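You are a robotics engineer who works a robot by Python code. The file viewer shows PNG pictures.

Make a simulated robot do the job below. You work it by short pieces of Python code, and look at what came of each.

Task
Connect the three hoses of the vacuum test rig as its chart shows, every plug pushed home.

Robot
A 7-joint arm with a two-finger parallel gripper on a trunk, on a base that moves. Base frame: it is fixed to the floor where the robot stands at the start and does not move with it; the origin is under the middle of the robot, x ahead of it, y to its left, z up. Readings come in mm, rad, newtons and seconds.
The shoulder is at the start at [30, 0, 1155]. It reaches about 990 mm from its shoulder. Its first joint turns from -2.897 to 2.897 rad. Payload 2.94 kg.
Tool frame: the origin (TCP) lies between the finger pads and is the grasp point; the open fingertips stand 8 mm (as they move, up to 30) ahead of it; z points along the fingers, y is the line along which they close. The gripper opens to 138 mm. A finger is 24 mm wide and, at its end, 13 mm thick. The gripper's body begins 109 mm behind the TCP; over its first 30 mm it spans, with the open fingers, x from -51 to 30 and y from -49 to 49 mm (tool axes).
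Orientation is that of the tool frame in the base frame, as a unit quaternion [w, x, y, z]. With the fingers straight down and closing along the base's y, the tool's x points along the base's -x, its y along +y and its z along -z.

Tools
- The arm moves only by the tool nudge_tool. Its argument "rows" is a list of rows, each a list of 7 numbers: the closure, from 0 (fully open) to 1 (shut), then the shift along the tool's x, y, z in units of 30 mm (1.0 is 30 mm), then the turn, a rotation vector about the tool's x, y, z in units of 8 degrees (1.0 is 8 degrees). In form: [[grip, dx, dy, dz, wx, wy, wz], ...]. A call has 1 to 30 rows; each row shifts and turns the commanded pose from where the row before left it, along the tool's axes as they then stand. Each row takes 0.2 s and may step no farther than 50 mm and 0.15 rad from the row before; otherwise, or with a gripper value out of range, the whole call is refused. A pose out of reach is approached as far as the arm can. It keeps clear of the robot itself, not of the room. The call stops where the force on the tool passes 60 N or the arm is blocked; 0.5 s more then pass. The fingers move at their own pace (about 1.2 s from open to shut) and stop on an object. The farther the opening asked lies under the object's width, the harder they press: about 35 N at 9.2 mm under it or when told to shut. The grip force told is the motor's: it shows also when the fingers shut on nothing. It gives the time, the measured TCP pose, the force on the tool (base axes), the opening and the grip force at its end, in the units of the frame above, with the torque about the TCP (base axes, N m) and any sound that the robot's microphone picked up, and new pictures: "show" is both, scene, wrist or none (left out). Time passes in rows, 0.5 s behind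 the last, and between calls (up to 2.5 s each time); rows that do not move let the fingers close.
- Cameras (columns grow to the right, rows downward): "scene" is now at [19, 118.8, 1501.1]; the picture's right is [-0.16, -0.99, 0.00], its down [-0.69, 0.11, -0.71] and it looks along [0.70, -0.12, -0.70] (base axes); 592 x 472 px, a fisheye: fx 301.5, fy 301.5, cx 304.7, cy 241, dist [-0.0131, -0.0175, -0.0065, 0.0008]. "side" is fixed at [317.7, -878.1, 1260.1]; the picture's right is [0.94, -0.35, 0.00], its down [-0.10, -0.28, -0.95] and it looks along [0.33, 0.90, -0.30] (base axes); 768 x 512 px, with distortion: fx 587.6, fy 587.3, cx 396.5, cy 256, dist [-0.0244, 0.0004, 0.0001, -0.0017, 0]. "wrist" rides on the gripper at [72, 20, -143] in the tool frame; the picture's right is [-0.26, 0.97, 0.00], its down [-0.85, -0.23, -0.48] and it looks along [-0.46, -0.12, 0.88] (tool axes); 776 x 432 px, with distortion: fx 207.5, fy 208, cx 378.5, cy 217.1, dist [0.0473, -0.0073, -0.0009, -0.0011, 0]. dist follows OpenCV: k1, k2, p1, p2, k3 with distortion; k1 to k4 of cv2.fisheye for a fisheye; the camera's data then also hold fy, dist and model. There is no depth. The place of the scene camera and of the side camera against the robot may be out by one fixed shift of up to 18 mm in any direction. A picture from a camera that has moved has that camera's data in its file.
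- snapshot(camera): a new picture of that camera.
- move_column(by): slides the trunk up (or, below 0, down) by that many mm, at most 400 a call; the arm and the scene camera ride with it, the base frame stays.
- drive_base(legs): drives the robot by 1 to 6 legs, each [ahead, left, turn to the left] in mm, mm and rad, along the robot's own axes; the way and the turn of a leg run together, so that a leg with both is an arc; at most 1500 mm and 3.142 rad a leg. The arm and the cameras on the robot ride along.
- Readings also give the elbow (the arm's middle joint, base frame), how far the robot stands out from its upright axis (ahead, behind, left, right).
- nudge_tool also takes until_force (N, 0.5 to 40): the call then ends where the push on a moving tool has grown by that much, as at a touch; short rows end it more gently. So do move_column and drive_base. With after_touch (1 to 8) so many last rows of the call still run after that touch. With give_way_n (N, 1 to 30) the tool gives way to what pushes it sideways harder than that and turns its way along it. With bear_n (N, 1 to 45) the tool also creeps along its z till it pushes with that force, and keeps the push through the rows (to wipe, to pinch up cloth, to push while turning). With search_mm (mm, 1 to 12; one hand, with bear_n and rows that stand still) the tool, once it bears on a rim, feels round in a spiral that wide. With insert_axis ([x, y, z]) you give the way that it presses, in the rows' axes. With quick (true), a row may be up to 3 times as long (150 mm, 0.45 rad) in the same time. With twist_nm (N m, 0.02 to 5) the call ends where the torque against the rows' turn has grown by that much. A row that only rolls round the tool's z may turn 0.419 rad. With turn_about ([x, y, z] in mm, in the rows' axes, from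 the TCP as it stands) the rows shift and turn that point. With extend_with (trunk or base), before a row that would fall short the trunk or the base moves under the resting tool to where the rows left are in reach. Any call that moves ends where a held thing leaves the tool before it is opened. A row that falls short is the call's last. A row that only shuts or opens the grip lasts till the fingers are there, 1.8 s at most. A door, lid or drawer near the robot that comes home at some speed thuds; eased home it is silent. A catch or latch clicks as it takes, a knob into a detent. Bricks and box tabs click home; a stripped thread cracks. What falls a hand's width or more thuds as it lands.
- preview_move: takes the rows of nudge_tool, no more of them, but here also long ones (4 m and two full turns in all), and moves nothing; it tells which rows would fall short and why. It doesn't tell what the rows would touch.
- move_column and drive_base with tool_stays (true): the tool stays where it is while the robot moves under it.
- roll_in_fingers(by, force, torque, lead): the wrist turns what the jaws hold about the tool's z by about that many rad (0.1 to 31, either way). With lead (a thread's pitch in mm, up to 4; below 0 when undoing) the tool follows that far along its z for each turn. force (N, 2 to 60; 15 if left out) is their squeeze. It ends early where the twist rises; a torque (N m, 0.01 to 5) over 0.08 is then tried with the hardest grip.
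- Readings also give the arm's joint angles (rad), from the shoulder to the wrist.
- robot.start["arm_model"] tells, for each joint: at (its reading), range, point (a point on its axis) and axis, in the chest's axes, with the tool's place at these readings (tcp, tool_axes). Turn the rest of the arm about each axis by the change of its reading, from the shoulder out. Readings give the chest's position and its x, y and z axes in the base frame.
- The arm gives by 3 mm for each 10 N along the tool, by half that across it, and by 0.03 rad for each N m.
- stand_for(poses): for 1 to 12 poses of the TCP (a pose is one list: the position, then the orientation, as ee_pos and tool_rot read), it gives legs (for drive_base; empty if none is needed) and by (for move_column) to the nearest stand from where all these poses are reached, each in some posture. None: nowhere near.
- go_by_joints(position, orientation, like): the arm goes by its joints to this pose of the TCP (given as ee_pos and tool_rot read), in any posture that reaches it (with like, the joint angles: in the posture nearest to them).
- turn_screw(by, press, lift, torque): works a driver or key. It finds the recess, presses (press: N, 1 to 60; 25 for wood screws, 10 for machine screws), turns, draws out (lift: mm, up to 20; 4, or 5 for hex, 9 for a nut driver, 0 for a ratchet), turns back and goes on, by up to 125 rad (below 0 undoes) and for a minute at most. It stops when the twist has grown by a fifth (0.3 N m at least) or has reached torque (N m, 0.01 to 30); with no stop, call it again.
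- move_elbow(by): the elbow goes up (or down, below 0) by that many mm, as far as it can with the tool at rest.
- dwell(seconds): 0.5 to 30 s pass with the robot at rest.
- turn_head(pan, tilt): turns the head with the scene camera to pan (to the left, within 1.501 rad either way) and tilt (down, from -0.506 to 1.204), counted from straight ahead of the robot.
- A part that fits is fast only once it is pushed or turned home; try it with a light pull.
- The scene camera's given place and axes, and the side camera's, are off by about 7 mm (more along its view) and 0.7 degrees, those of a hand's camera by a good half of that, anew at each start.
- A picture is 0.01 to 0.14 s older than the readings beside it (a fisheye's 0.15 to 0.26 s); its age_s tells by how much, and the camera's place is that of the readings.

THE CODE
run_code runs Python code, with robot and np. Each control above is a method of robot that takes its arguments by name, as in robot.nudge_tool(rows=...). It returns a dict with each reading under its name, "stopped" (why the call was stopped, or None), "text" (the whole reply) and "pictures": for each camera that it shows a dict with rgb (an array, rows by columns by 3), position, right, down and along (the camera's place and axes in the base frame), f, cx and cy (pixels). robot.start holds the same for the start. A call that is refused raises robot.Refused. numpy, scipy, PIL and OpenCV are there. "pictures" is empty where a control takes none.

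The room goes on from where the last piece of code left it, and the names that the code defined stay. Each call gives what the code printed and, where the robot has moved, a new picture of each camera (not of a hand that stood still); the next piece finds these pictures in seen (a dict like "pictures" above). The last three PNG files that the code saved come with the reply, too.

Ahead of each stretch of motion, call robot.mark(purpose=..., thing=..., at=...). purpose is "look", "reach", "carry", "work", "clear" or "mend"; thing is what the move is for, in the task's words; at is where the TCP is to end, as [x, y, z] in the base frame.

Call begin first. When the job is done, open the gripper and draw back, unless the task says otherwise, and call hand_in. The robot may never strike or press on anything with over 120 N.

Request:
begin()

```text
The code runs in /workdir/runs/start0.
t: 0.0
ee_pos: [341.4, -248.0, 1183.2]
tool_rot: [0.0, 0.0, 1.0, 0.0]
ft_force: [0.0, 0.7, -0.8]
moment: [0.02, -0.02, 0.02]
gripper_width: 138.1
grasp_force: 0.1
joint angles: [0.206, 0.054, -0.487, 1.785, 0.026, 1.309, -0.698]
elbow: [71.8, -25.3, 1513.2]
trunk travel left (down, up): [-375.0, 79.0]
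robot x, y, heading: [-2.2, 0.2, -0.002]
stands out: [392.0, 283.0, 283.0, 341.0]
chest position: [0.2, 0.2, 1154.5]
chest axes: [[1.0, 0.0, 0.0], [0.0, 1.0, 0.0], [0.0, 0.0, 1.0]]
head pan, tilt: [-0.162, 0.777]
at 0 s; pictures: scene, wrist, side
```

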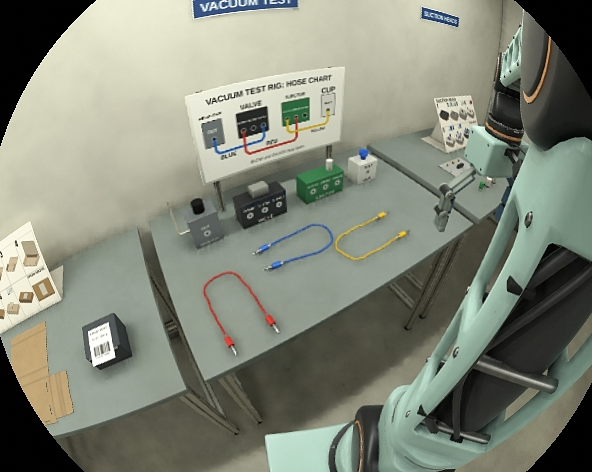

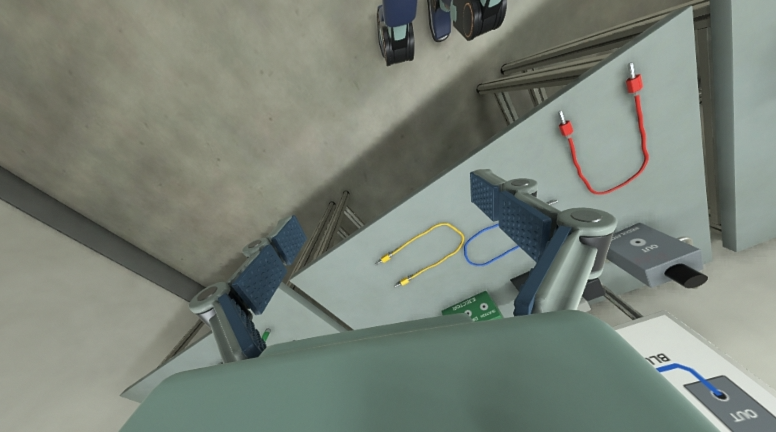

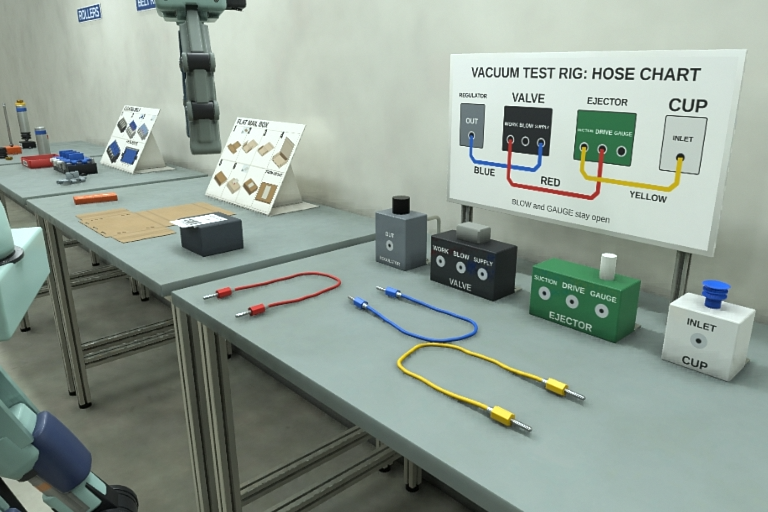

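```python
import numpy as np, cv2, os, json
from PIL import Image
print(robot.start.keys())
print(robot.start['text'])
for k,p in robot.start['pictures'].items():
    print(k,{a:b for a,b in p.items() if a!='rgb'})
print(robot.start['arm_model'])
print(os.getcwd(), os.listdir('.'))
def save(p,name,box=None,s=1):
    im=p['rgb'] if isinstance(p,dict) else p
    if box is not None:
        im=im[box[1]:box[3],box[0]:box[2]]
    im=cv2.resize(np.ascontiguousarray(im),None,fx=s,fy=s,interpolation=cv2.INTER_CUBIC)
    Image.fromarray(im).save(name)
S0=robot.start['pictures']
save(S0['side'],'a.png',(340,30,768,460),3)
save(S0['scene'],'b.png',(160,50,430,370),4)
```

```text
dict_keys(['stopped', 'text', 't', 'ee_pos', 'tool_rot', 'ft_force', 'moment', 'gripper_width', 'grasp_force', 'joint angles', 'elbow', 'trunk travel left (down, up)', 'robot x, y, heading', 'stands out', 'chest position', 'chest axes', 'head pan, tilt', 'pictures', 'arm_model'])
t: 0.0
ee_pos: [341.4, -248.0, 1183.2]
tool_rot: [0.0, 0.0, 1.0, 0.0]
ft_force: [0.0, 0.7, -0.8]
moment: [0.02, -0.02, 0.02]
gripper_width: 138.1
grasp_force: 0.1
joint angles: [0.206, 0.054, -0.487, 1.785, 0.026, 1.309, -0.698]
elbow: [71.8, -25.3, 1513.2]
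trunk travel left (down, up): [-375.0, 79.0]
robot x, y, heading: [-2.2, 0.2, -0.002]
stands out: [392.0, 283.0, 283.0, 341.0]
chest position: [0.2, 0.2, 1154.5]
chest axes: [[1.0, 0.0, 0.0], [0.0, 1.0, 0.0], [0.0, 0.0, 1.0]]
head pan, tilt: [-0.162, 0.777]
scene {'position': array([  19. ,  118.8, 1501.1]), 'right': array([-0.1613, -0.9869,  0.    ]), 'down': array([-0.6923,  0.1131, -0.7127]), 'along': array([ 0.7033, -0.115 , -0.7015]), 'f': 301.5, 'cx': 304.7, 'cy': 241.0, 'fy': 301.5, 'dist': array([-0.0131, -0.0175, -0.0065,  0.0008]), 'model': 'fisheye', 'age_s': 0.165}
wrist {'position': array([ 270.2, -229.9, 1325.6]), 'right': array([2.639e-01, 9.646e-01, 8.000e-04]), 'down': array([ 0.8489, -0.2327,  0.4744]), 'along': array([ 0.4578, -0.1245, -0.8804]), 'f': 207.5, 'cx': 378.5, 'cy': 217.1, 'fy': 208.0, 'dist': array([ 0.0473, -0.0073, -0.0009, -0.0011,  0.    ]), 'model': 'radial', 'age_s': 0.119}
side {'position': array([ 317.7, -878.1, 1260.1]), 'right': array([ 0.9385, -0.3453,  0.    ]), 'down': array([-0.1036, -0.2816, -0.9539]), 'along': array([ 0.3294,  0.8952, -0.3   ]), 'f': 587.6, 'cx': 396.5, 'cy': 256.0, 'fy': 587.3, 'dist': array([-0.0244,  0.0004,  0.0001, -0.0017,  0.    ]), 'model': 'radial', 'age_s': 0.123}
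{'at': [0.20525, 0.05376, -0.4873, 1.78547, 0.02618, 1.30882, -0.69883], 'range': [[-2.86234, 2.86234], [-1.46608, 2.05949], [-2.56563, 2.56563], [0.03491, 2.56563], [-2.86234, 2.86234], [-2.00713, 2.00713], [-3.00197, 3.00197]], 'point': [[30.0, 0.0, -140.0], [30.0, 0.0, 0.0], [35.7, -1.2, 107.8], [75.2, -25.8, 357.9], [165.4, -100.4, 361.9], [341.4, -248.2, 300.2], [341.4, -248.2, 230.2]], 'axis': [[0.0, 0.0, -1.0], [0.2039, 0.979, 0.0], [0.0526, -0.0109, 0.9986], [0.6379, 0.7697, -0.0251], [0.7395, -0.6213, -0.259], [0.6433, 0.7656, 0.0001], [0.0001, 0.0001, -1.0]], 'slides': [False, False, False, False, False, False, False], 'tcp': [341.4, -248.2, 28.2], 'tool_axes': [[-1.0, -0.0001, -0.0001], [-0.0001, 1.0, 0.0001], [0.0001, 0.0001, -1.0]]}
/workdir/runs/start0 ['now.json', '.link', '.new', '.mark', '.shown', 'printed.txt', 'pics']
at 0 s; pictures: a.png, b.png
```

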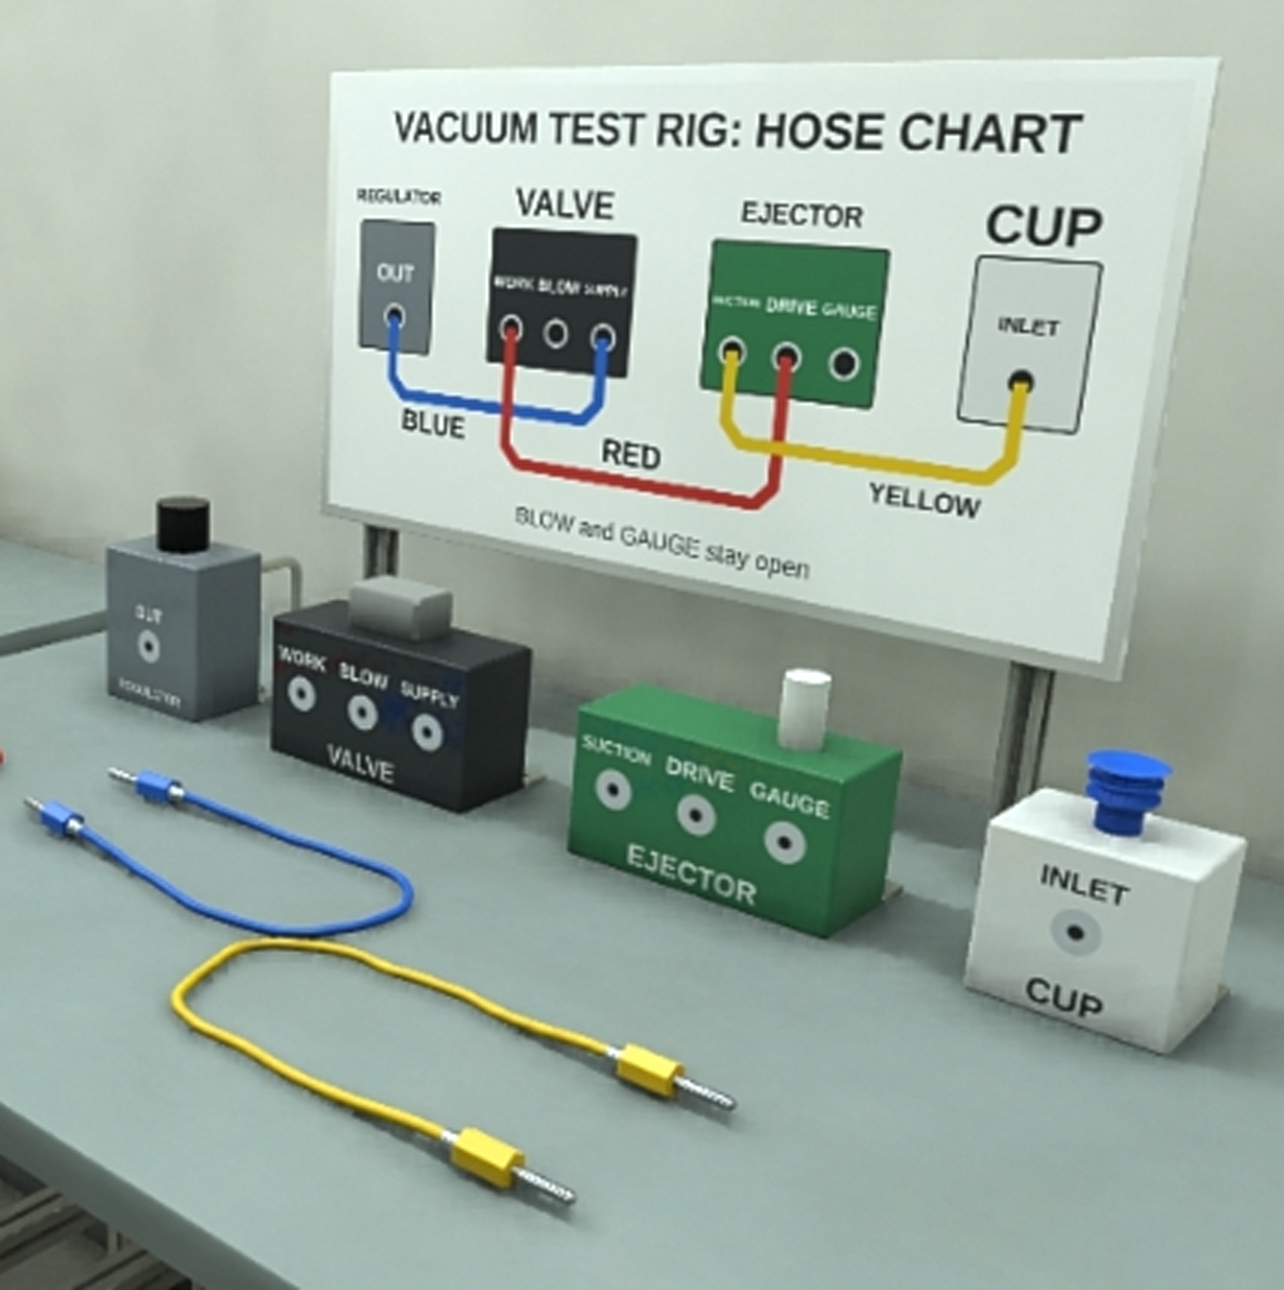

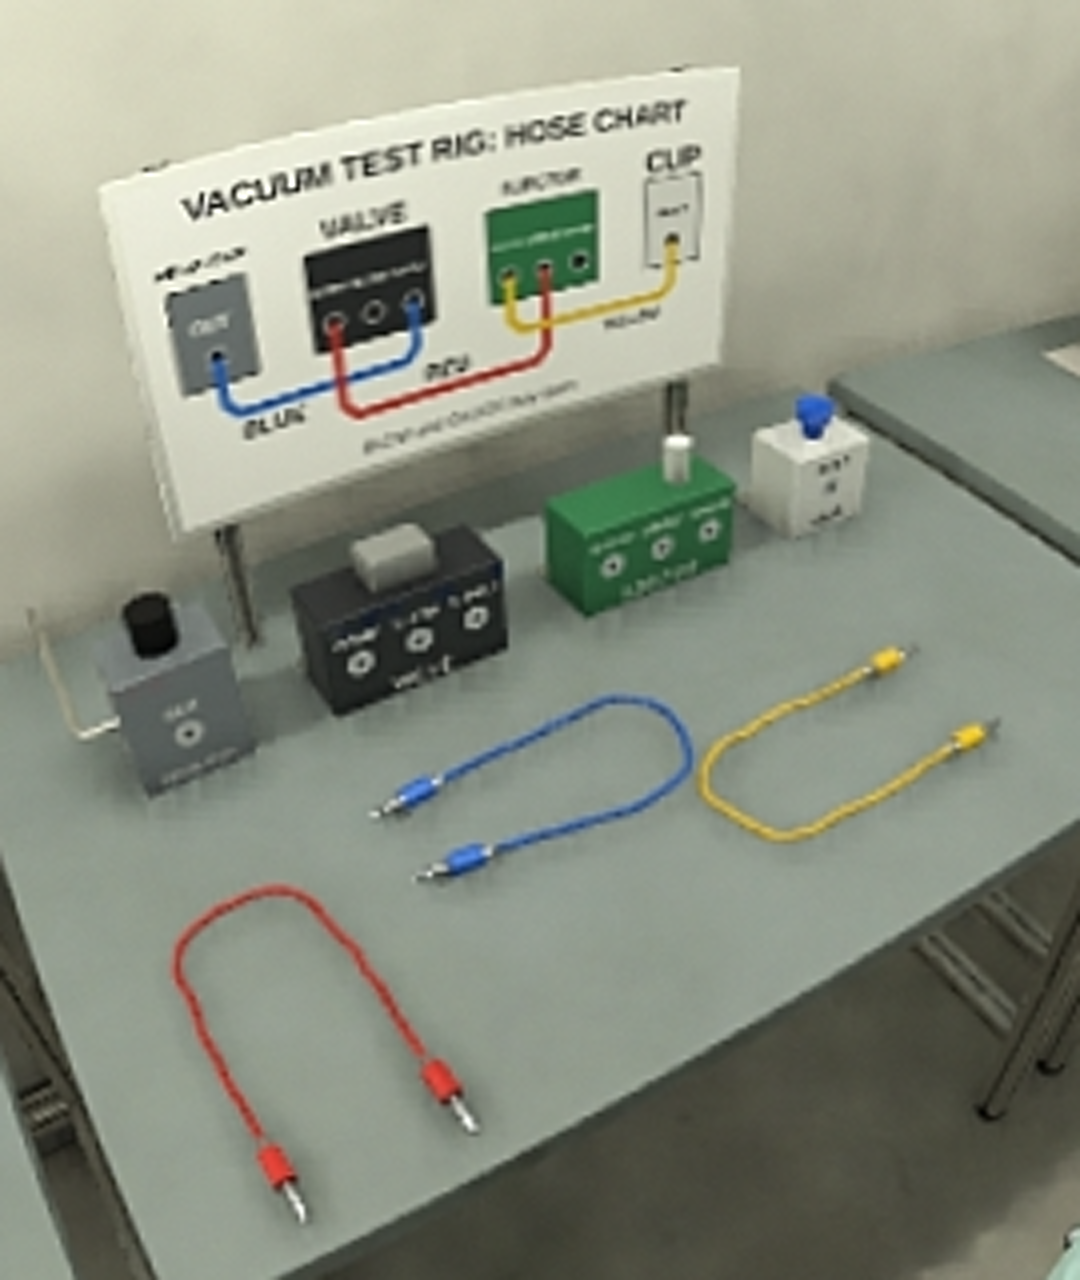

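```python
from scipy.spatial.transform import Rotation as Rot
from scipy.optimize import least_squares
np.set_printoptions(precision=2,suppress=True,linewidth=160)
def Kof(p): return np.array([[p['f'],0,p['cx']],[0,p.get('fy',p['f']),p['cy']],[0,0,1.]])
def Rof(p):
    M=np.array([p['right'],p['down'],p['along']],float)
    u,s,vt=np.linalg.svd(M); return u@vt
def ray(p,uv):
    uv=np.array(uv,float).reshape(-1,1,2)
    if p['model']=='fisheye':
        n=cv2.fisheye.undistortPoints(uv,Kof(p),np.array(p['dist'],float))
    else:
        n=cv2.undistortPointsIter(uv,Kof(p),np.array(p['dist'],float),None,None,(cv2.TERM_CRITERIA_COUNT|cv2.TERM_CRITERIA_EPS,100,1e-10))
    n=n.reshape(-1,2); d=np.c_[n,np.ones(len(n))]@Rof(p)
    d/=np.linalg.norm(d,axis=1)[:,None]
    return d[0] if len(d)==1 else d
def proj(p,X):
    X=np.array(X,float).reshape(-1,3)
    Xc=(X-np.array(p['position']))@Rof(p).T
    if p['model']=='fisheye':
        uv,_=cv2.fisheye.projectPoints(Xc.reshape(-1,1,3),np.zeros(3),np.zeros(3),Kof(p),np.array(p['dist'],float))
    else:
        uv,_=cv2.projectPoints(Xc,np.zeros(3),np.zeros(3),Kof(p),np.array(p['dist'],float))
    uv=uv.reshape(-1,2)
    return uv[0] if len(uv)==1 else uv
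def tri(obs):
    A=np.zeros((3,3));b=np.zeros(3)
    for p,uv in obs:
        d=ray(p,uv);M=np.eye(3)-np.outer(d,d);A+=M;b+=M@np.array(p['position'])
    X=np.linalg.solve(A,b)
    return X,[np.round(proj(p,X)-np.array(uv),1) for p,uv in obs]
def onz(p,uv,z):
    d=ray(p,uv);o=np.array(p['position']);return o+d*(z-o[2])/d[2]
def avg(cam,n=6):
    ps=[robot.snapshot(camera=cam)['pictures'][cam] for i in range(n)]
    p=dict(ps[-1]);p['rgb']=np.mean([q['rgb'].astype(float) for q in ps],axis=0).round().astype(np.uint8)
    return p
def crop(p,box,s,grid=10,pts=None,gain=1.0):
    im=p['rgb'] if isinstance(p,dict) else p
    x0,y0,x1,y1=[int(v) for v in box]
    pad=200
    im=cv2.copyMakeBorder(im,pad,pad,pad,pad,cv2.BORDER_CONSTANT)
    c=cv2.resize(np.ascontiguousarray(im[y0+pad:y1+pad,x0+pad:x1+pad]),None,fx=s,fy=s,interpolation=cv2.INTER_CUBIC)
    if gain!=1.0: c=np.clip(255*(c/255.)**(1/gain),0,255).astype(np.uint8)
    if grid:
        for x in range((x0//grid+1)*grid,x1,grid):
            X=int((x-x0+.5)*s);cv2.line(c,(X,0),(X,8),(255,0,255),1);cv2.putText(c,str(x),(X-12,20),0,0.38,(255,0,255),1)
        for y in range((y0//grid+1)*grid,y1,grid):
            Y=int((y-y0+.5)*s);cv2.line(c,(0,Y),(8,Y),(255,0,255),1);cv2.putText(c,str(y),(10,Y+4),0,0.38,(255,0,255),1)
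    if pts is not None:
        for q in np.array(pts,float).reshape(-1,2):
            X=int((q[0]-x0+.5)*s);Y=int((q[1]-y0+.5)*s)
            cv2.drawMarker(c,(X,Y),(255,0,255),cv2.MARKER_CROSS,9,1)
    return c
def out(name,*ims,axis=1):
    if axis==1:
        h=max(i.shape[0] for i in ims); ims=[cv2.copyMakeBorder(i,0,h-i.shape[0],0,4,cv2.BORDER_CONSTANT) for i in ims]
    else:
        w=max(i.shape[1] for i in ims); ims=[cv2.copyMakeBorder(i,0,4,0,w-i.shape[1],cv2.BORDER_CONSTANT) for i in ims]
    Image.fromarray(np.concatenate(ims,axis=axis)).save(name)
r=robot.snapshot(camera='side');print(r['text'])
sd0=avg('side');sc0=avg('scene');wr0=avg('wrist')
out('a.png',crop(sd0,(365,190,565,330),7),axis=1)
out('b.png',crop(sd0,(520,240,768,445),6),axis=1)
out('c.png',crop(sc0,(180,140,420,290),6),axis=1)
```

```text
taken
at 0 s; pictures: a.png, b.png, c.png
```

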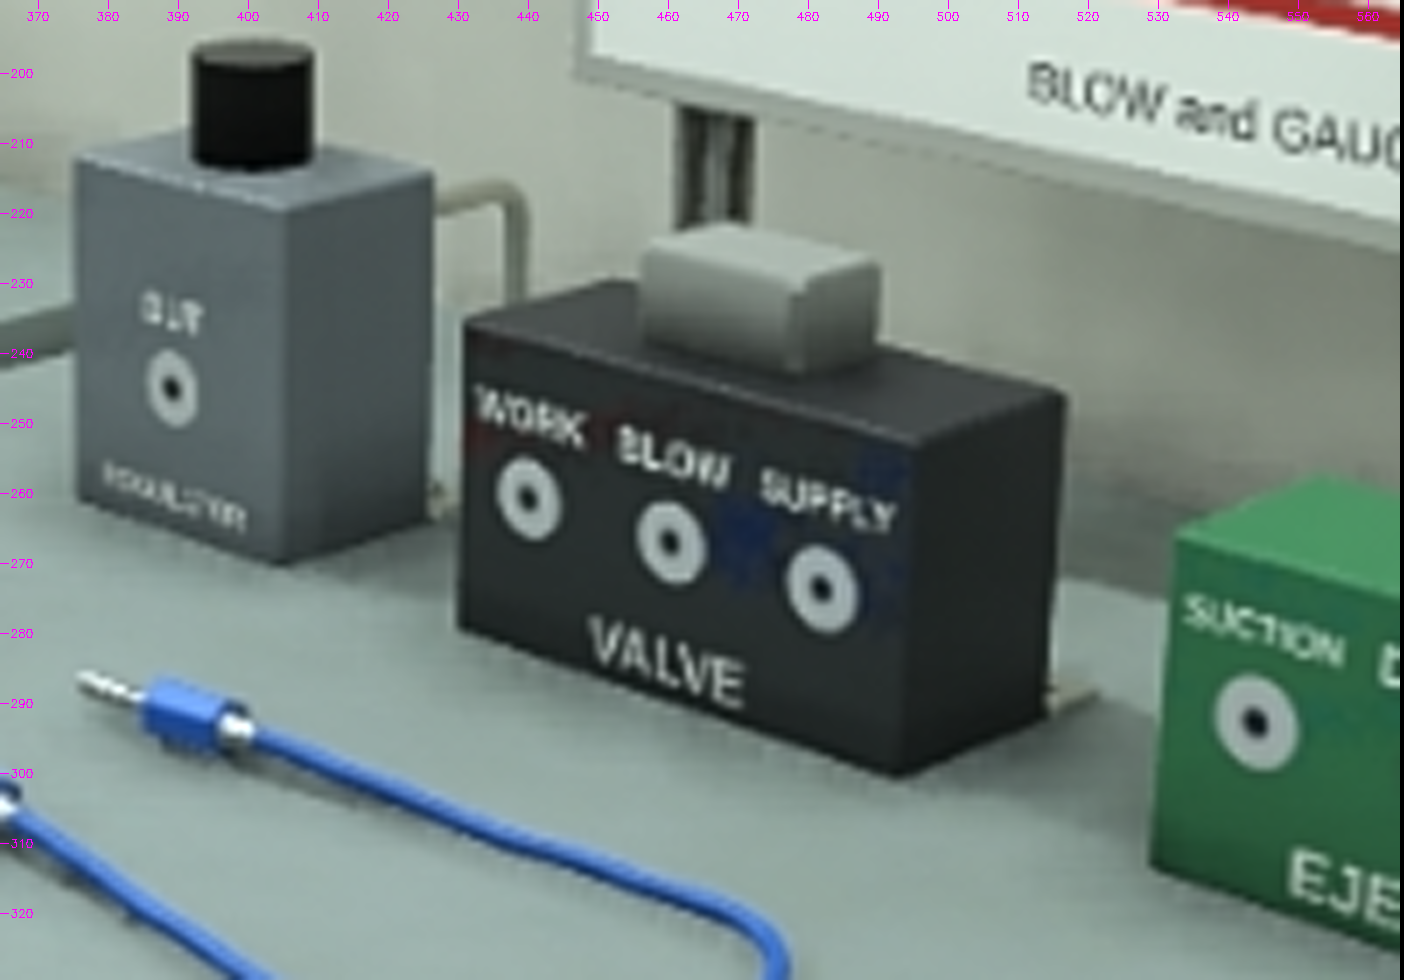

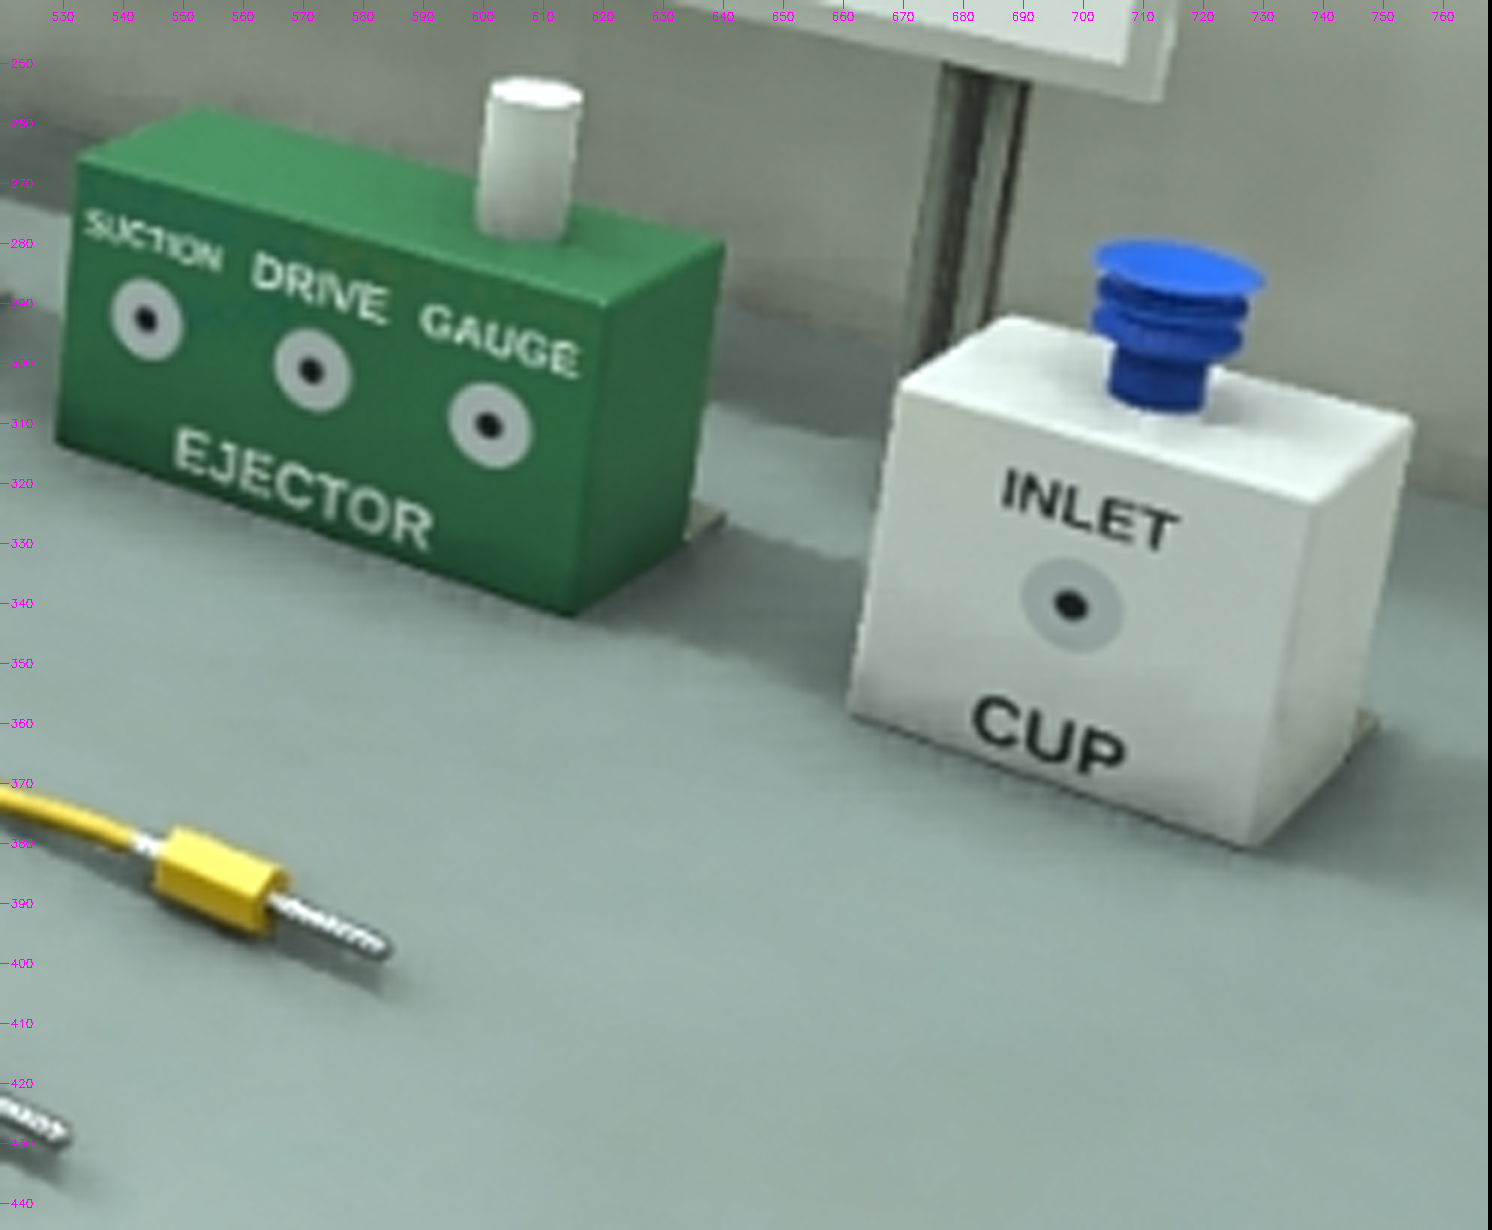

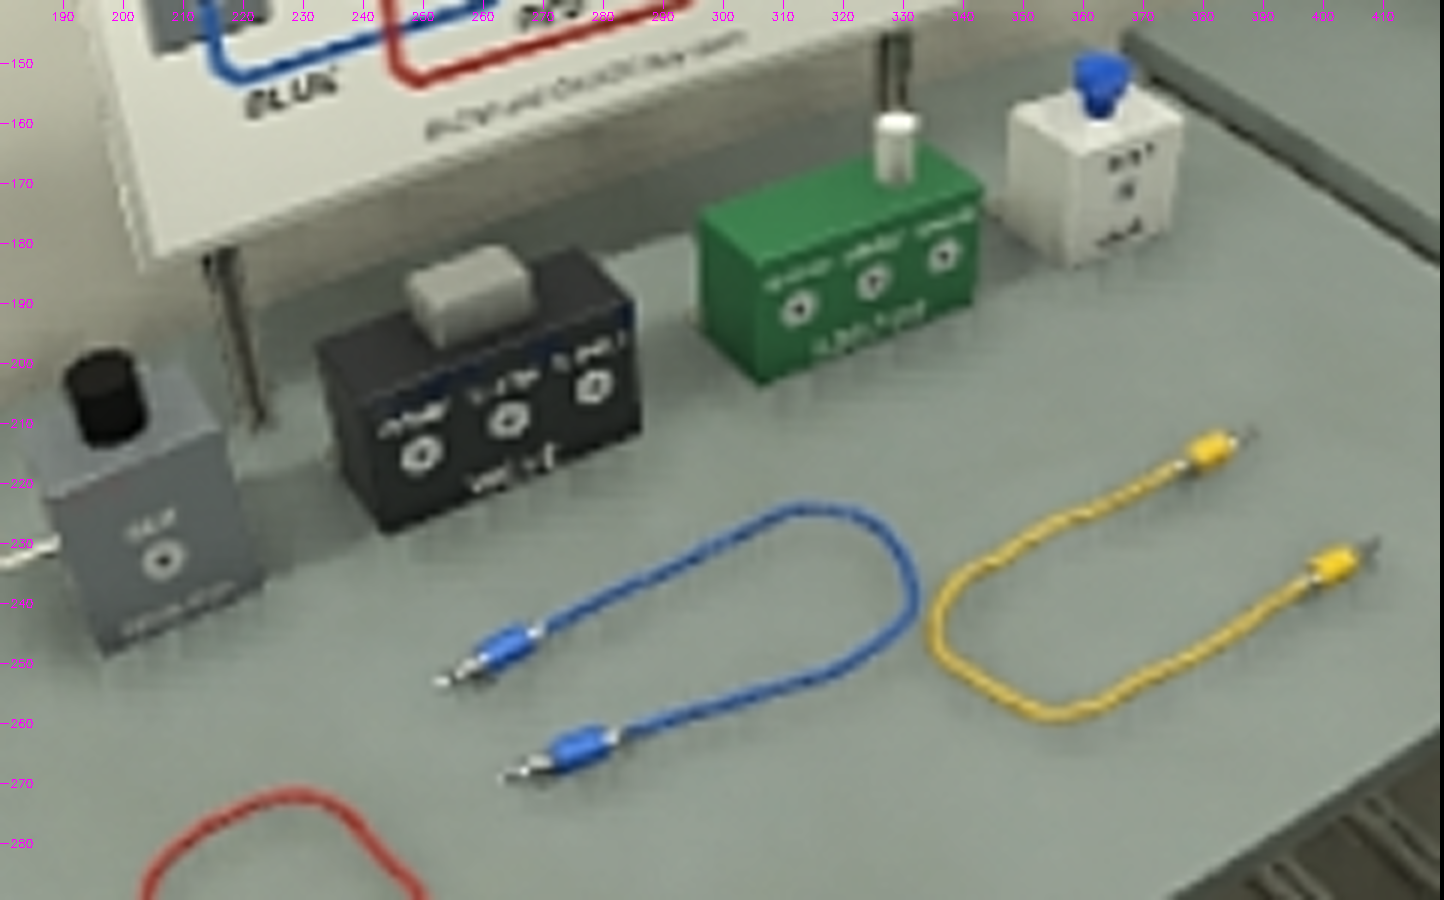

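```python
out('a.png',crop(sd0,(195,260,415,330),7),crop(sd0,(385,335,605,445),7),axis=0)
out('b.png',crop(sc0,(190,260,300,370),8),crop(sc0,(365,200,425,250),8),axis=1)
out('c.png',crop(wr0,(540,50,720,290),4),crop(wr0,(360,200,530,330),5),axis=1)
```

```text
at 0 s; pictures: a.png, b.png, c.png
```

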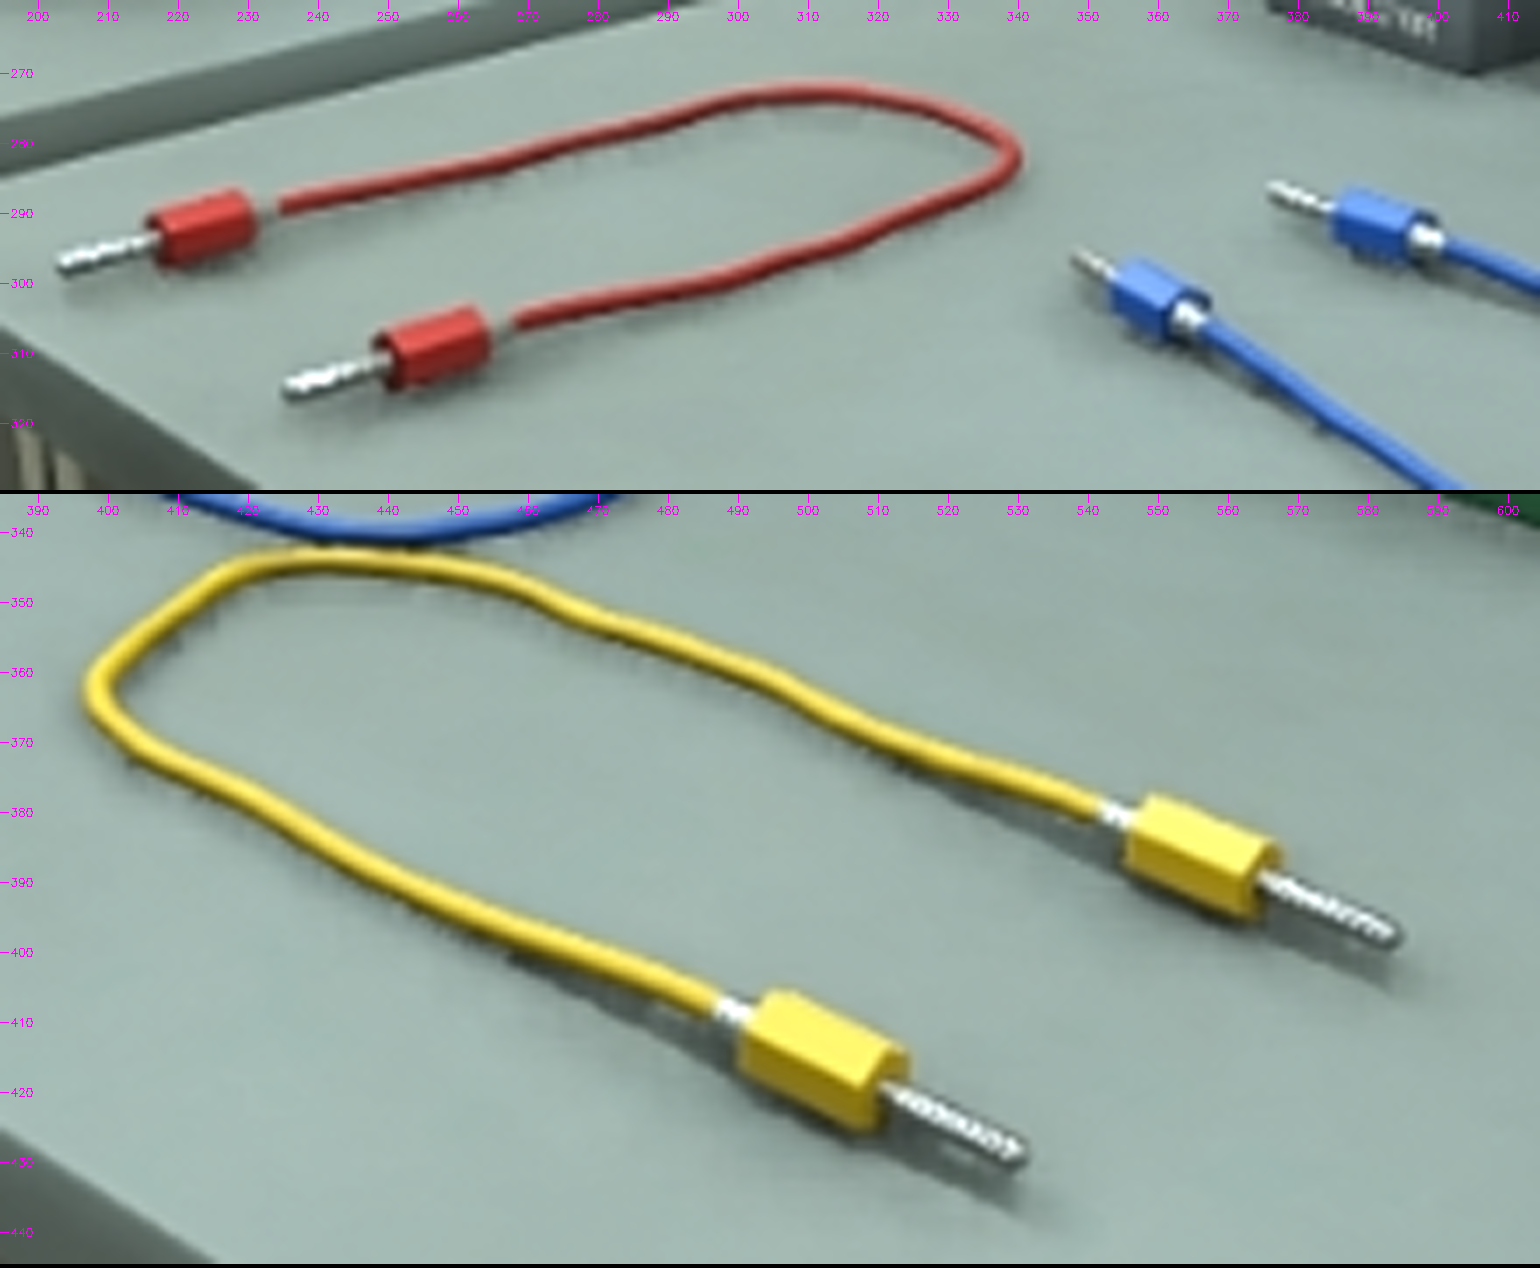

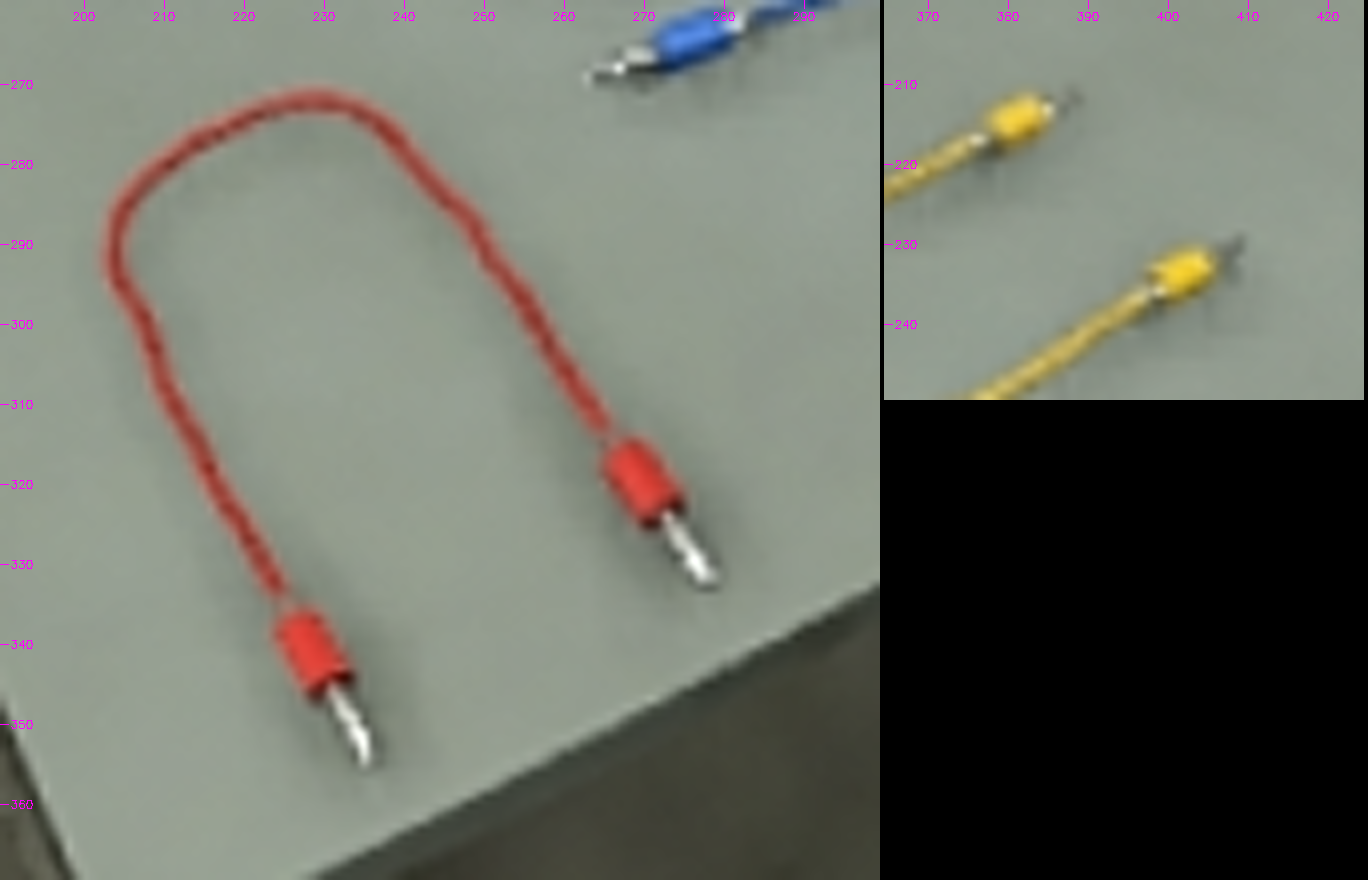

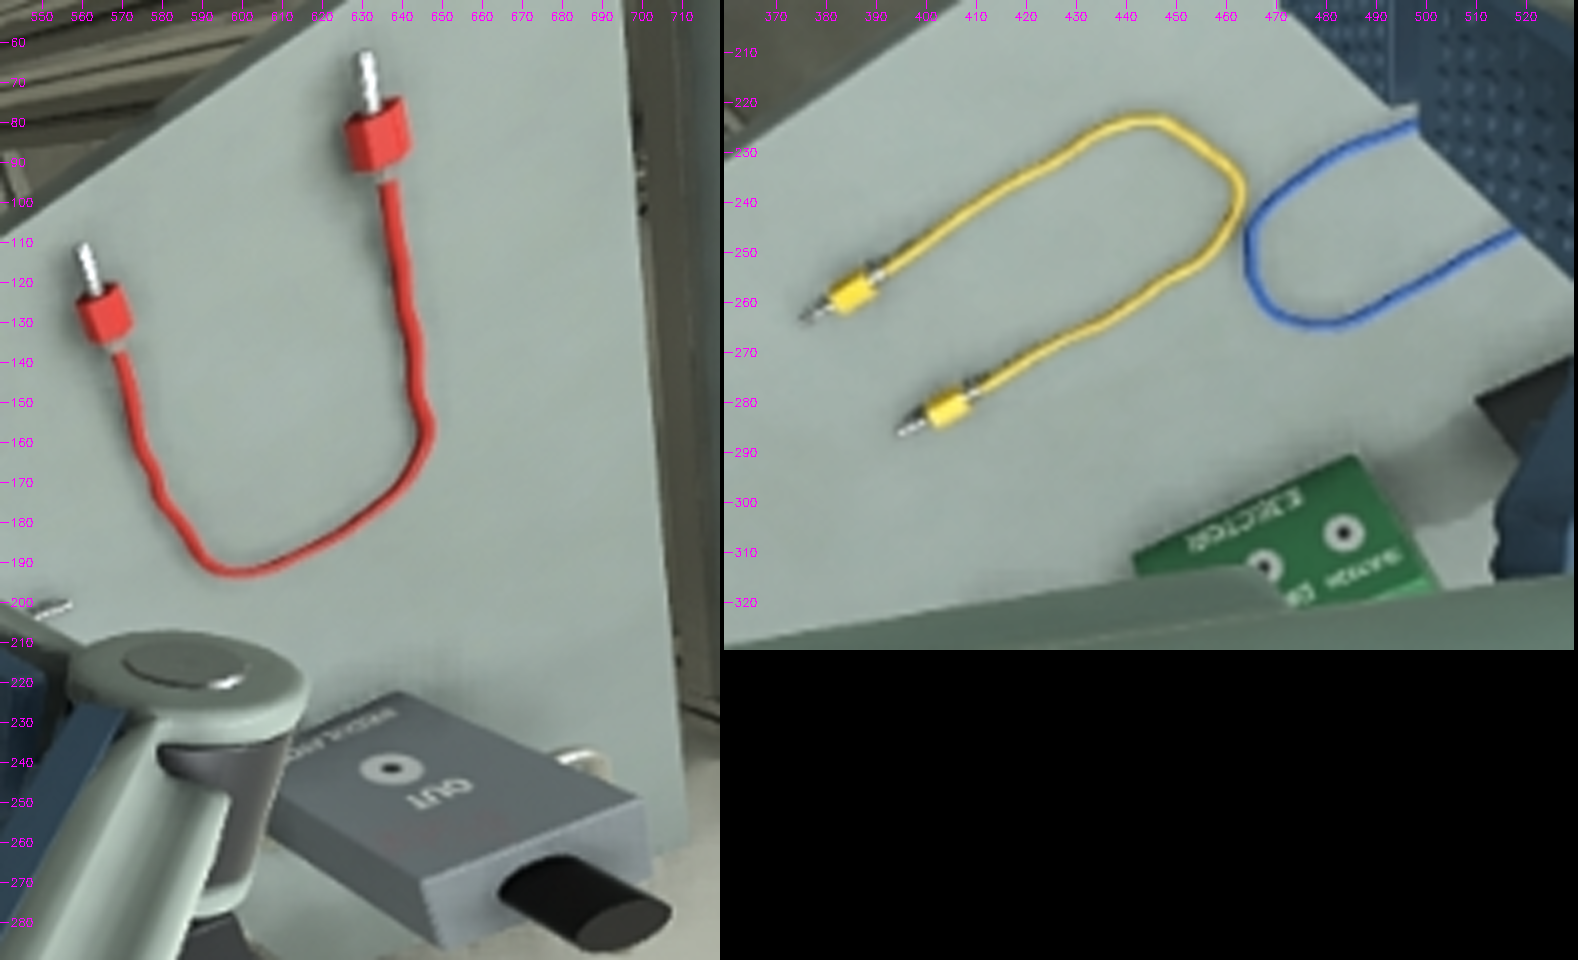

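```python
def cp(box,s,X,Y): return np.array([box[0]+X/s-.5,box[1]+Y/s-.5])
def darkc(p,uv,r=2.5):
    g=p['rgb'].astype(float).mean(2);uv=np.array(uv,float)
    for it in range(4):
        x0,y0=int(round(uv[0])),int(round(uv[1]));n=int(r+2)
        ys,xs=np.mgrid[y0-n:y0+n+1,x0-n:x0+n+1];pt=g[ys,xs]
        d=np.hypot(xs-uv[0],ys-uv[1]);m=np.clip(r+.5-d,0,1)
        hi=np.percentile(pt[d<r+.7],75);w=np.clip(hi-pt,0,None)*m
        w=np.clip(w-0.15*w.max(),0,None)
        uv=np.array([(w*xs).sum(),(w*ys).sum()])/w.sum()
    return uv
def colc(p,uv,col,r=12):
    im=p['rgb'].astype(float);R,G,B=im[...,0],im[...,1],im[...,2]
    s={'r':(R-np.maximum(G,B))/(R+10),'b':(B-R)/(B+10),'y':(np.minimum(R,G)-B)/(R+10)}[col]
    return s
A=(365,190);B=(520,240);C=(180,140)
side={'OUT':(389.07,244.93),'WORK':(439.9,260.5),'BLOW':(460.4,266.8),'SUPPLY':(481.8,273.4),'SUCTION':(543.8,292.7),'DRIVE':(571.3,301.2),'GAUGE':(601,310.3),'INLET':(698,340.3)}
side={k:darkc(sd0,v,2.8) for k,v in side.items()}
scene={'OUT':(206.7,232.7),'WORK':(249.7,215.2),'BLOW':(264.3,209.3),'SUPPLY':(278.5,203.8),'SUCTION':(312.7,190.8),'DRIVE':(325,186.3),'GAUGE':(336.8,182.2),'INLET':(367.3,171.2)}
wrist={'OUT':darkc(wr0,(637.25,241.5),3),'SUCTION':darkc(wr0,(483.3,306.1),2),'DRIVE':(467.5,312.9)}
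print(side,wrist)
D=(195,260);E=(385,335)
side.update({'r1':cp(D,7,202,229),'r1t':cp(D,7,60,266),'r2':cp(D,7,433,348),'r2t':cp(D,7,286,391),'b1':cp(D,7,1385,226),'b1t':cp(D,7,1270,189),'b2':cp(D,7,1159,301),'b2t':cp(D,7,1074,256),
 'y1':cp(E,7,1203,857-494),'y1t':cp(E,7,1400,939-494),'y2':cp(E,7,823,1060-494),'y2t':cp(E,7,1024,1158-494),
 'reg_bl':cp(A,7,78,500),'reg_br':cp(A,7,283,566),'reg_tl':cp(A,7,75,160),'reg_tr':cp(A,7,283,210),
 'val_bl':cp(A,7,458,628),'val_br':cp(A,7,899,779),'val_tl':cp(A,7,463,322),'val_tr':cp(A,7,915,442),
 'ej_bl':cp(B,6,55,441),'ej_br':cp(B,6,574,618),'ej_tl':cp(B,6,78,157),'ej_tr':cp(B,6,607,305),
 'cup_bl':cp(B,6,848,712),'cup_br':cp(B,6,1252,851),'cup_tl':cp(B,6,900,384),'cup_tr':cp(B,6,1318,503)})
F=(190,260);G=(365,200)
scene.update({'r1':cp(F,8,314,654),'r1t':cp(F,8,369,768),'r2':cp(F,8,643,483),'r2t':cp(F,8,712,586),'b1':cp(C,6,504,647),'b1t':cp(C,6,434,684),'b2':cp(C,6,580,749),'b2t':cp(C,6,500,779),
 'y1':cp(G,8,1019-884,119),'y1t':cp(G,8,1078-884,95),'y2':cp(G,8,1183-884,272),'y2t':cp(G,8,1244-884,243),
 'reg_bl':cp(C,6,103,658),'reg_br':cp(C,6,266,587),'reg_tl':cp(C,6,45,499),'reg_tr':cp(C,6,219,428),
 'val_bl':cp(C,6,385,536),'val_br':cp(C,6,642,432),'val_tl':cp(C,6,364,403),'val_tr':cp(C,6,634,300),
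 'ej_bl':cp(C,6,762,386),'ej_br':cp(C,6,973,302),'ej_tl':cp(C,6,762,262),'ej_tr':cp(C,6,985,187),
 'cup_bl':cp(C,6,1070,268),'cup_br':cp(C,6,1170,229),'cup_tl':cp(C,6,1078,152),'cup_tr':cp(C,6,1184,117)})
H=(540,50);I=(360,200)
wrist.update({'r1':cp(H,4,378,137),'r1t':cp(H,4,364,50),'r2':cp(H,4,104,314),'r2t':cp(H,4,82,243),'y1':cp(I,5,948-724,408),'y1t':cp(I,5,896-724,434),'y2':cp(I,5,853-724,293),'y2t':cp(I,5,801-724,319),
 'reg_bl':cp(H,4,400,690),'reg_tl':cp(H,4,644,798),'reg_tr':cp(H,4,420,880),'ej_bl':cp(I,5,1354-724,453),'ej_br':cp(I,5,1131-724,555)})
P0={}
for k in side:
    ob=[(sd0,side[k]),(sc0,scene[k])]
    X,e=tri(ob);P0[k]=X
    s=''
    if k in wrist:
        X2,e2=tri(ob+[(wr0,wrist[k])]);s=f'{X2} {e2}'
    print(k,X,e,s)
```

```text
{'OUT': array([389.06, 245.06]), 'WORK': array([439.95, 260.74]), 'BLOW': array([460.18, 267.01]), 'SUPPLY': array([481.86, 273.65]), 'SUCTION': array([543.85, 292.78]), 'DRIVE': array([571.43, 301.36]), 'GAUGE': array([601.02, 310.48]), 'INLET': array([698.01, 340.47])} {'OUT': array([637.35, 241.62]), 'SUCTION': array([483.48, 306.07]), 'DRIVE': (467.5, 312.9)}
OUT [734.81 315.56 882.81] [array([-1.8,  2.3]), array([-0.2, -2.1])] [736.73 313.13 881.35] [array([-0.6,  3.1]), array([ 0.6, -2.2]), array([ 3.3, -0.8])]
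WORK [797.05 175.15 881.67] [array([-1.8,  2.4]), array([-0.2, -1.9])] 
BLOW [819.3  125.28 881.39] [array([-1.7,  2.3]), array([-0.2, -1.7])] 
SUPPLY [841.56  75.24 880.96] [array([-1.7,  2.4]), array([-0.1, -1.7])] 
SUCTION [897.42 -53.65 880.76] [array([-1.6,  2.4]), array([-0.1, -1.4])] [896.3  -56.23 879.59] [array([-1.4,  3.5]), array([ 0.7, -1. ]), array([1.6, 0.9])]
DRIVE [ 919.69 -103.9   880.22] [array([-1.7,  2.4]), array([-0.1, -1.3])] [ 918.23 -106.34  878.97] [array([-1.6,  3.7]), array([ 0.7, -0.9]), array([1.5, 1.1])]
GAUGE [ 941.46 -154.38  879.77] [array([-1.8,  2.6]), array([-0.1, -1.4])] 
INLET [1002.81 -298.08  880.32] [array([-1.6,  2.3]), array([-0., -1.])] 
r1 [367.92 250.4  844.74] [array([-1.5,  1.1]), array([-0.4, -1.4])] [370.87 248.62 842.21] [array([0.2, 2.4]), array([ 0.5, -2.1]), array([ 4.4, -3.5])]
r1t [328.32 235.15 844.3 ] [array([-2. ,  1.3]), array([-0.5, -1.7])] [331.49 233.38 841.53] [array([-0. ,  2.7]), array([ 0.4, -2.5]), array([ 4.6, -4.2])]
r2 [417.82 143.49 843.33] [array([-1.6,  1.2]), array([-0.4, -1.4])] [419.83 140.8  841.52] [array([-0.2,  2.6]), array([ 0.7, -1.8]), array([ 3.2, -2. ])]
r2t [378.22 126.2  843.69] [array([-2. ,  1.4]), array([-0.5, -1.6])] [380.46 123.91 842.02] [array([-0.5,  2.6]), array([ 0.4, -2.2]), array([ 2.8, -2.4])]
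b1 [680.13 140.4  842.07] [array([-1.7,  2. ]), array([-0.2, -1.7])] 
b1t [658.44 177.59 843.1 ] [array([-1.7,  1.9]), array([-0.3, -1.7])] 
b2 [604.14 108.33 842.46] [array([-1.8,  1.9]), array([-0.3, -1.7])] 
b2t [591.6  148.52 842.15] [array([-1.9,  2. ]), array([-0.3, -1.8])] 
y1 [ 772.88 -278.71  841.69] [array([-1.3,  1.6]), array([-0.1, -0.8])] [ 771.14 -279.51  840.66] [array([-2.1,  2.8]), array([ 0.2, -0.3]), array([0.6, 1.2])]
y1t [ 791.49 -315.39  838.47] [array([-2. ,  2.6]), array([-0.1, -1.2])] [ 789.19 -316.7   837.37] [array([-2.9,  4.1]), array([ 0.4, -0.6]), array([0.8, 1.4])]
y2 [ 666.52 -314.79  841.56] [array([-1.2,  1.4]), array([-0.1, -0.7])] [ 664.93 -315.2   840.78] [array([-2.2,  2.3]), array([ 0.1, -0.2]), array([0.4, 1.1])]
y2t [ 684.14 -352.35  838.96] [array([-2.1,  2.4]), array([-0.2, -1.1])] [ 681.68 -352.28  837.39] [array([-3.9,  3.9]), array([-0. , -0.3]), array([0.4, 1.9])]
reg_bl [716.83 359.88 833.84] [array([-1.9,  2.2]), array([-0.3, -2.1])] [718.97 357.95 832.76] [array([-0.7,  2.8]), array([ 0.4, -2.4]), array([ 2.6, -1.2])]
reg_br [755.35 269.04 835.47] [array([-1.8,  2.2]), array([-0.2, -1.9])] 
reg_tl [717.69 361.96 948.33] [array([-2. ,  2.7]), array([-0.2, -2.5])] [720.2  360.07 947.06] [array([-0.6,  3.3]), array([ 0.5, -2.8]), array([ 3.7, -1.3])]
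reg_tr [756.12 273.14 948.98] [array([-2. ,  2.8]), array([-0.2, -2.4])] [757.83 270.44 947.24] [array([-0.8,  3.8]), array([ 0.8, -2.4]), array([ 4. , -0.3])]
val_bl [787.03 201.93 833.74] [array([-1.7,  2.2]), array([-0.2, -1.7])] 
val_br [853.76  48.23 833.2 ] [array([-1.7,  2.2]), array([-0.1, -1.5])] 
val_tl [785.92 200.18 929.99] [array([-1.8,  2.6]), array([-0.2, -2. ])] 
val_tr [853.35  48.93 929.61] [array([-1.8,  2.7]), array([-0.1, -1.8])] 
ej_bl [885.16 -29.02 833.84] [array([-1.7,  2.3]), array([-0.1, -1.4])] [884.21 -30.51 832.88] [array([-1.7,  3.1]), array([ 0.3, -1.1]), array([1. , 0.7])]
ej_br [ 955.47 -180.79  831.6 ] [array([-1.6,  2.3]), array([-0.1, -1.2])] [ 953.45 -182.91  830.34] [array([-1.9,  3.7]), array([ 0.6, -0.7]), array([1.2, 1.2])]
ej_tl [885.86 -28.98 924.7 ] [array([-1.8,  2.6]), array([-0.1, -1.6])] 
ej_tr [ 952.66 -181.18  922.87] [array([-2.,  3.]), array([-0. , -1.5])] 
cup_bl [ 980.9  -255.38  834.71] [array([-1.6,  2.2]), array([-0., -1.])] 
cup_br [1022.75 -343.6   832.81] [array([-1.5,  2.1]), array([-0. , -0.9])] 
cup_tl [ 984.51 -252.64  923.98] [array([-1.6,  2.5]), array([ 0. , -1.1])] 
cup_tr [1024.39 -342.08  923.04] [array([-1.5,  2.2]), array([ 0. , -0.9])]
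at 0 s; pictures: none, as the robot has not moved
```

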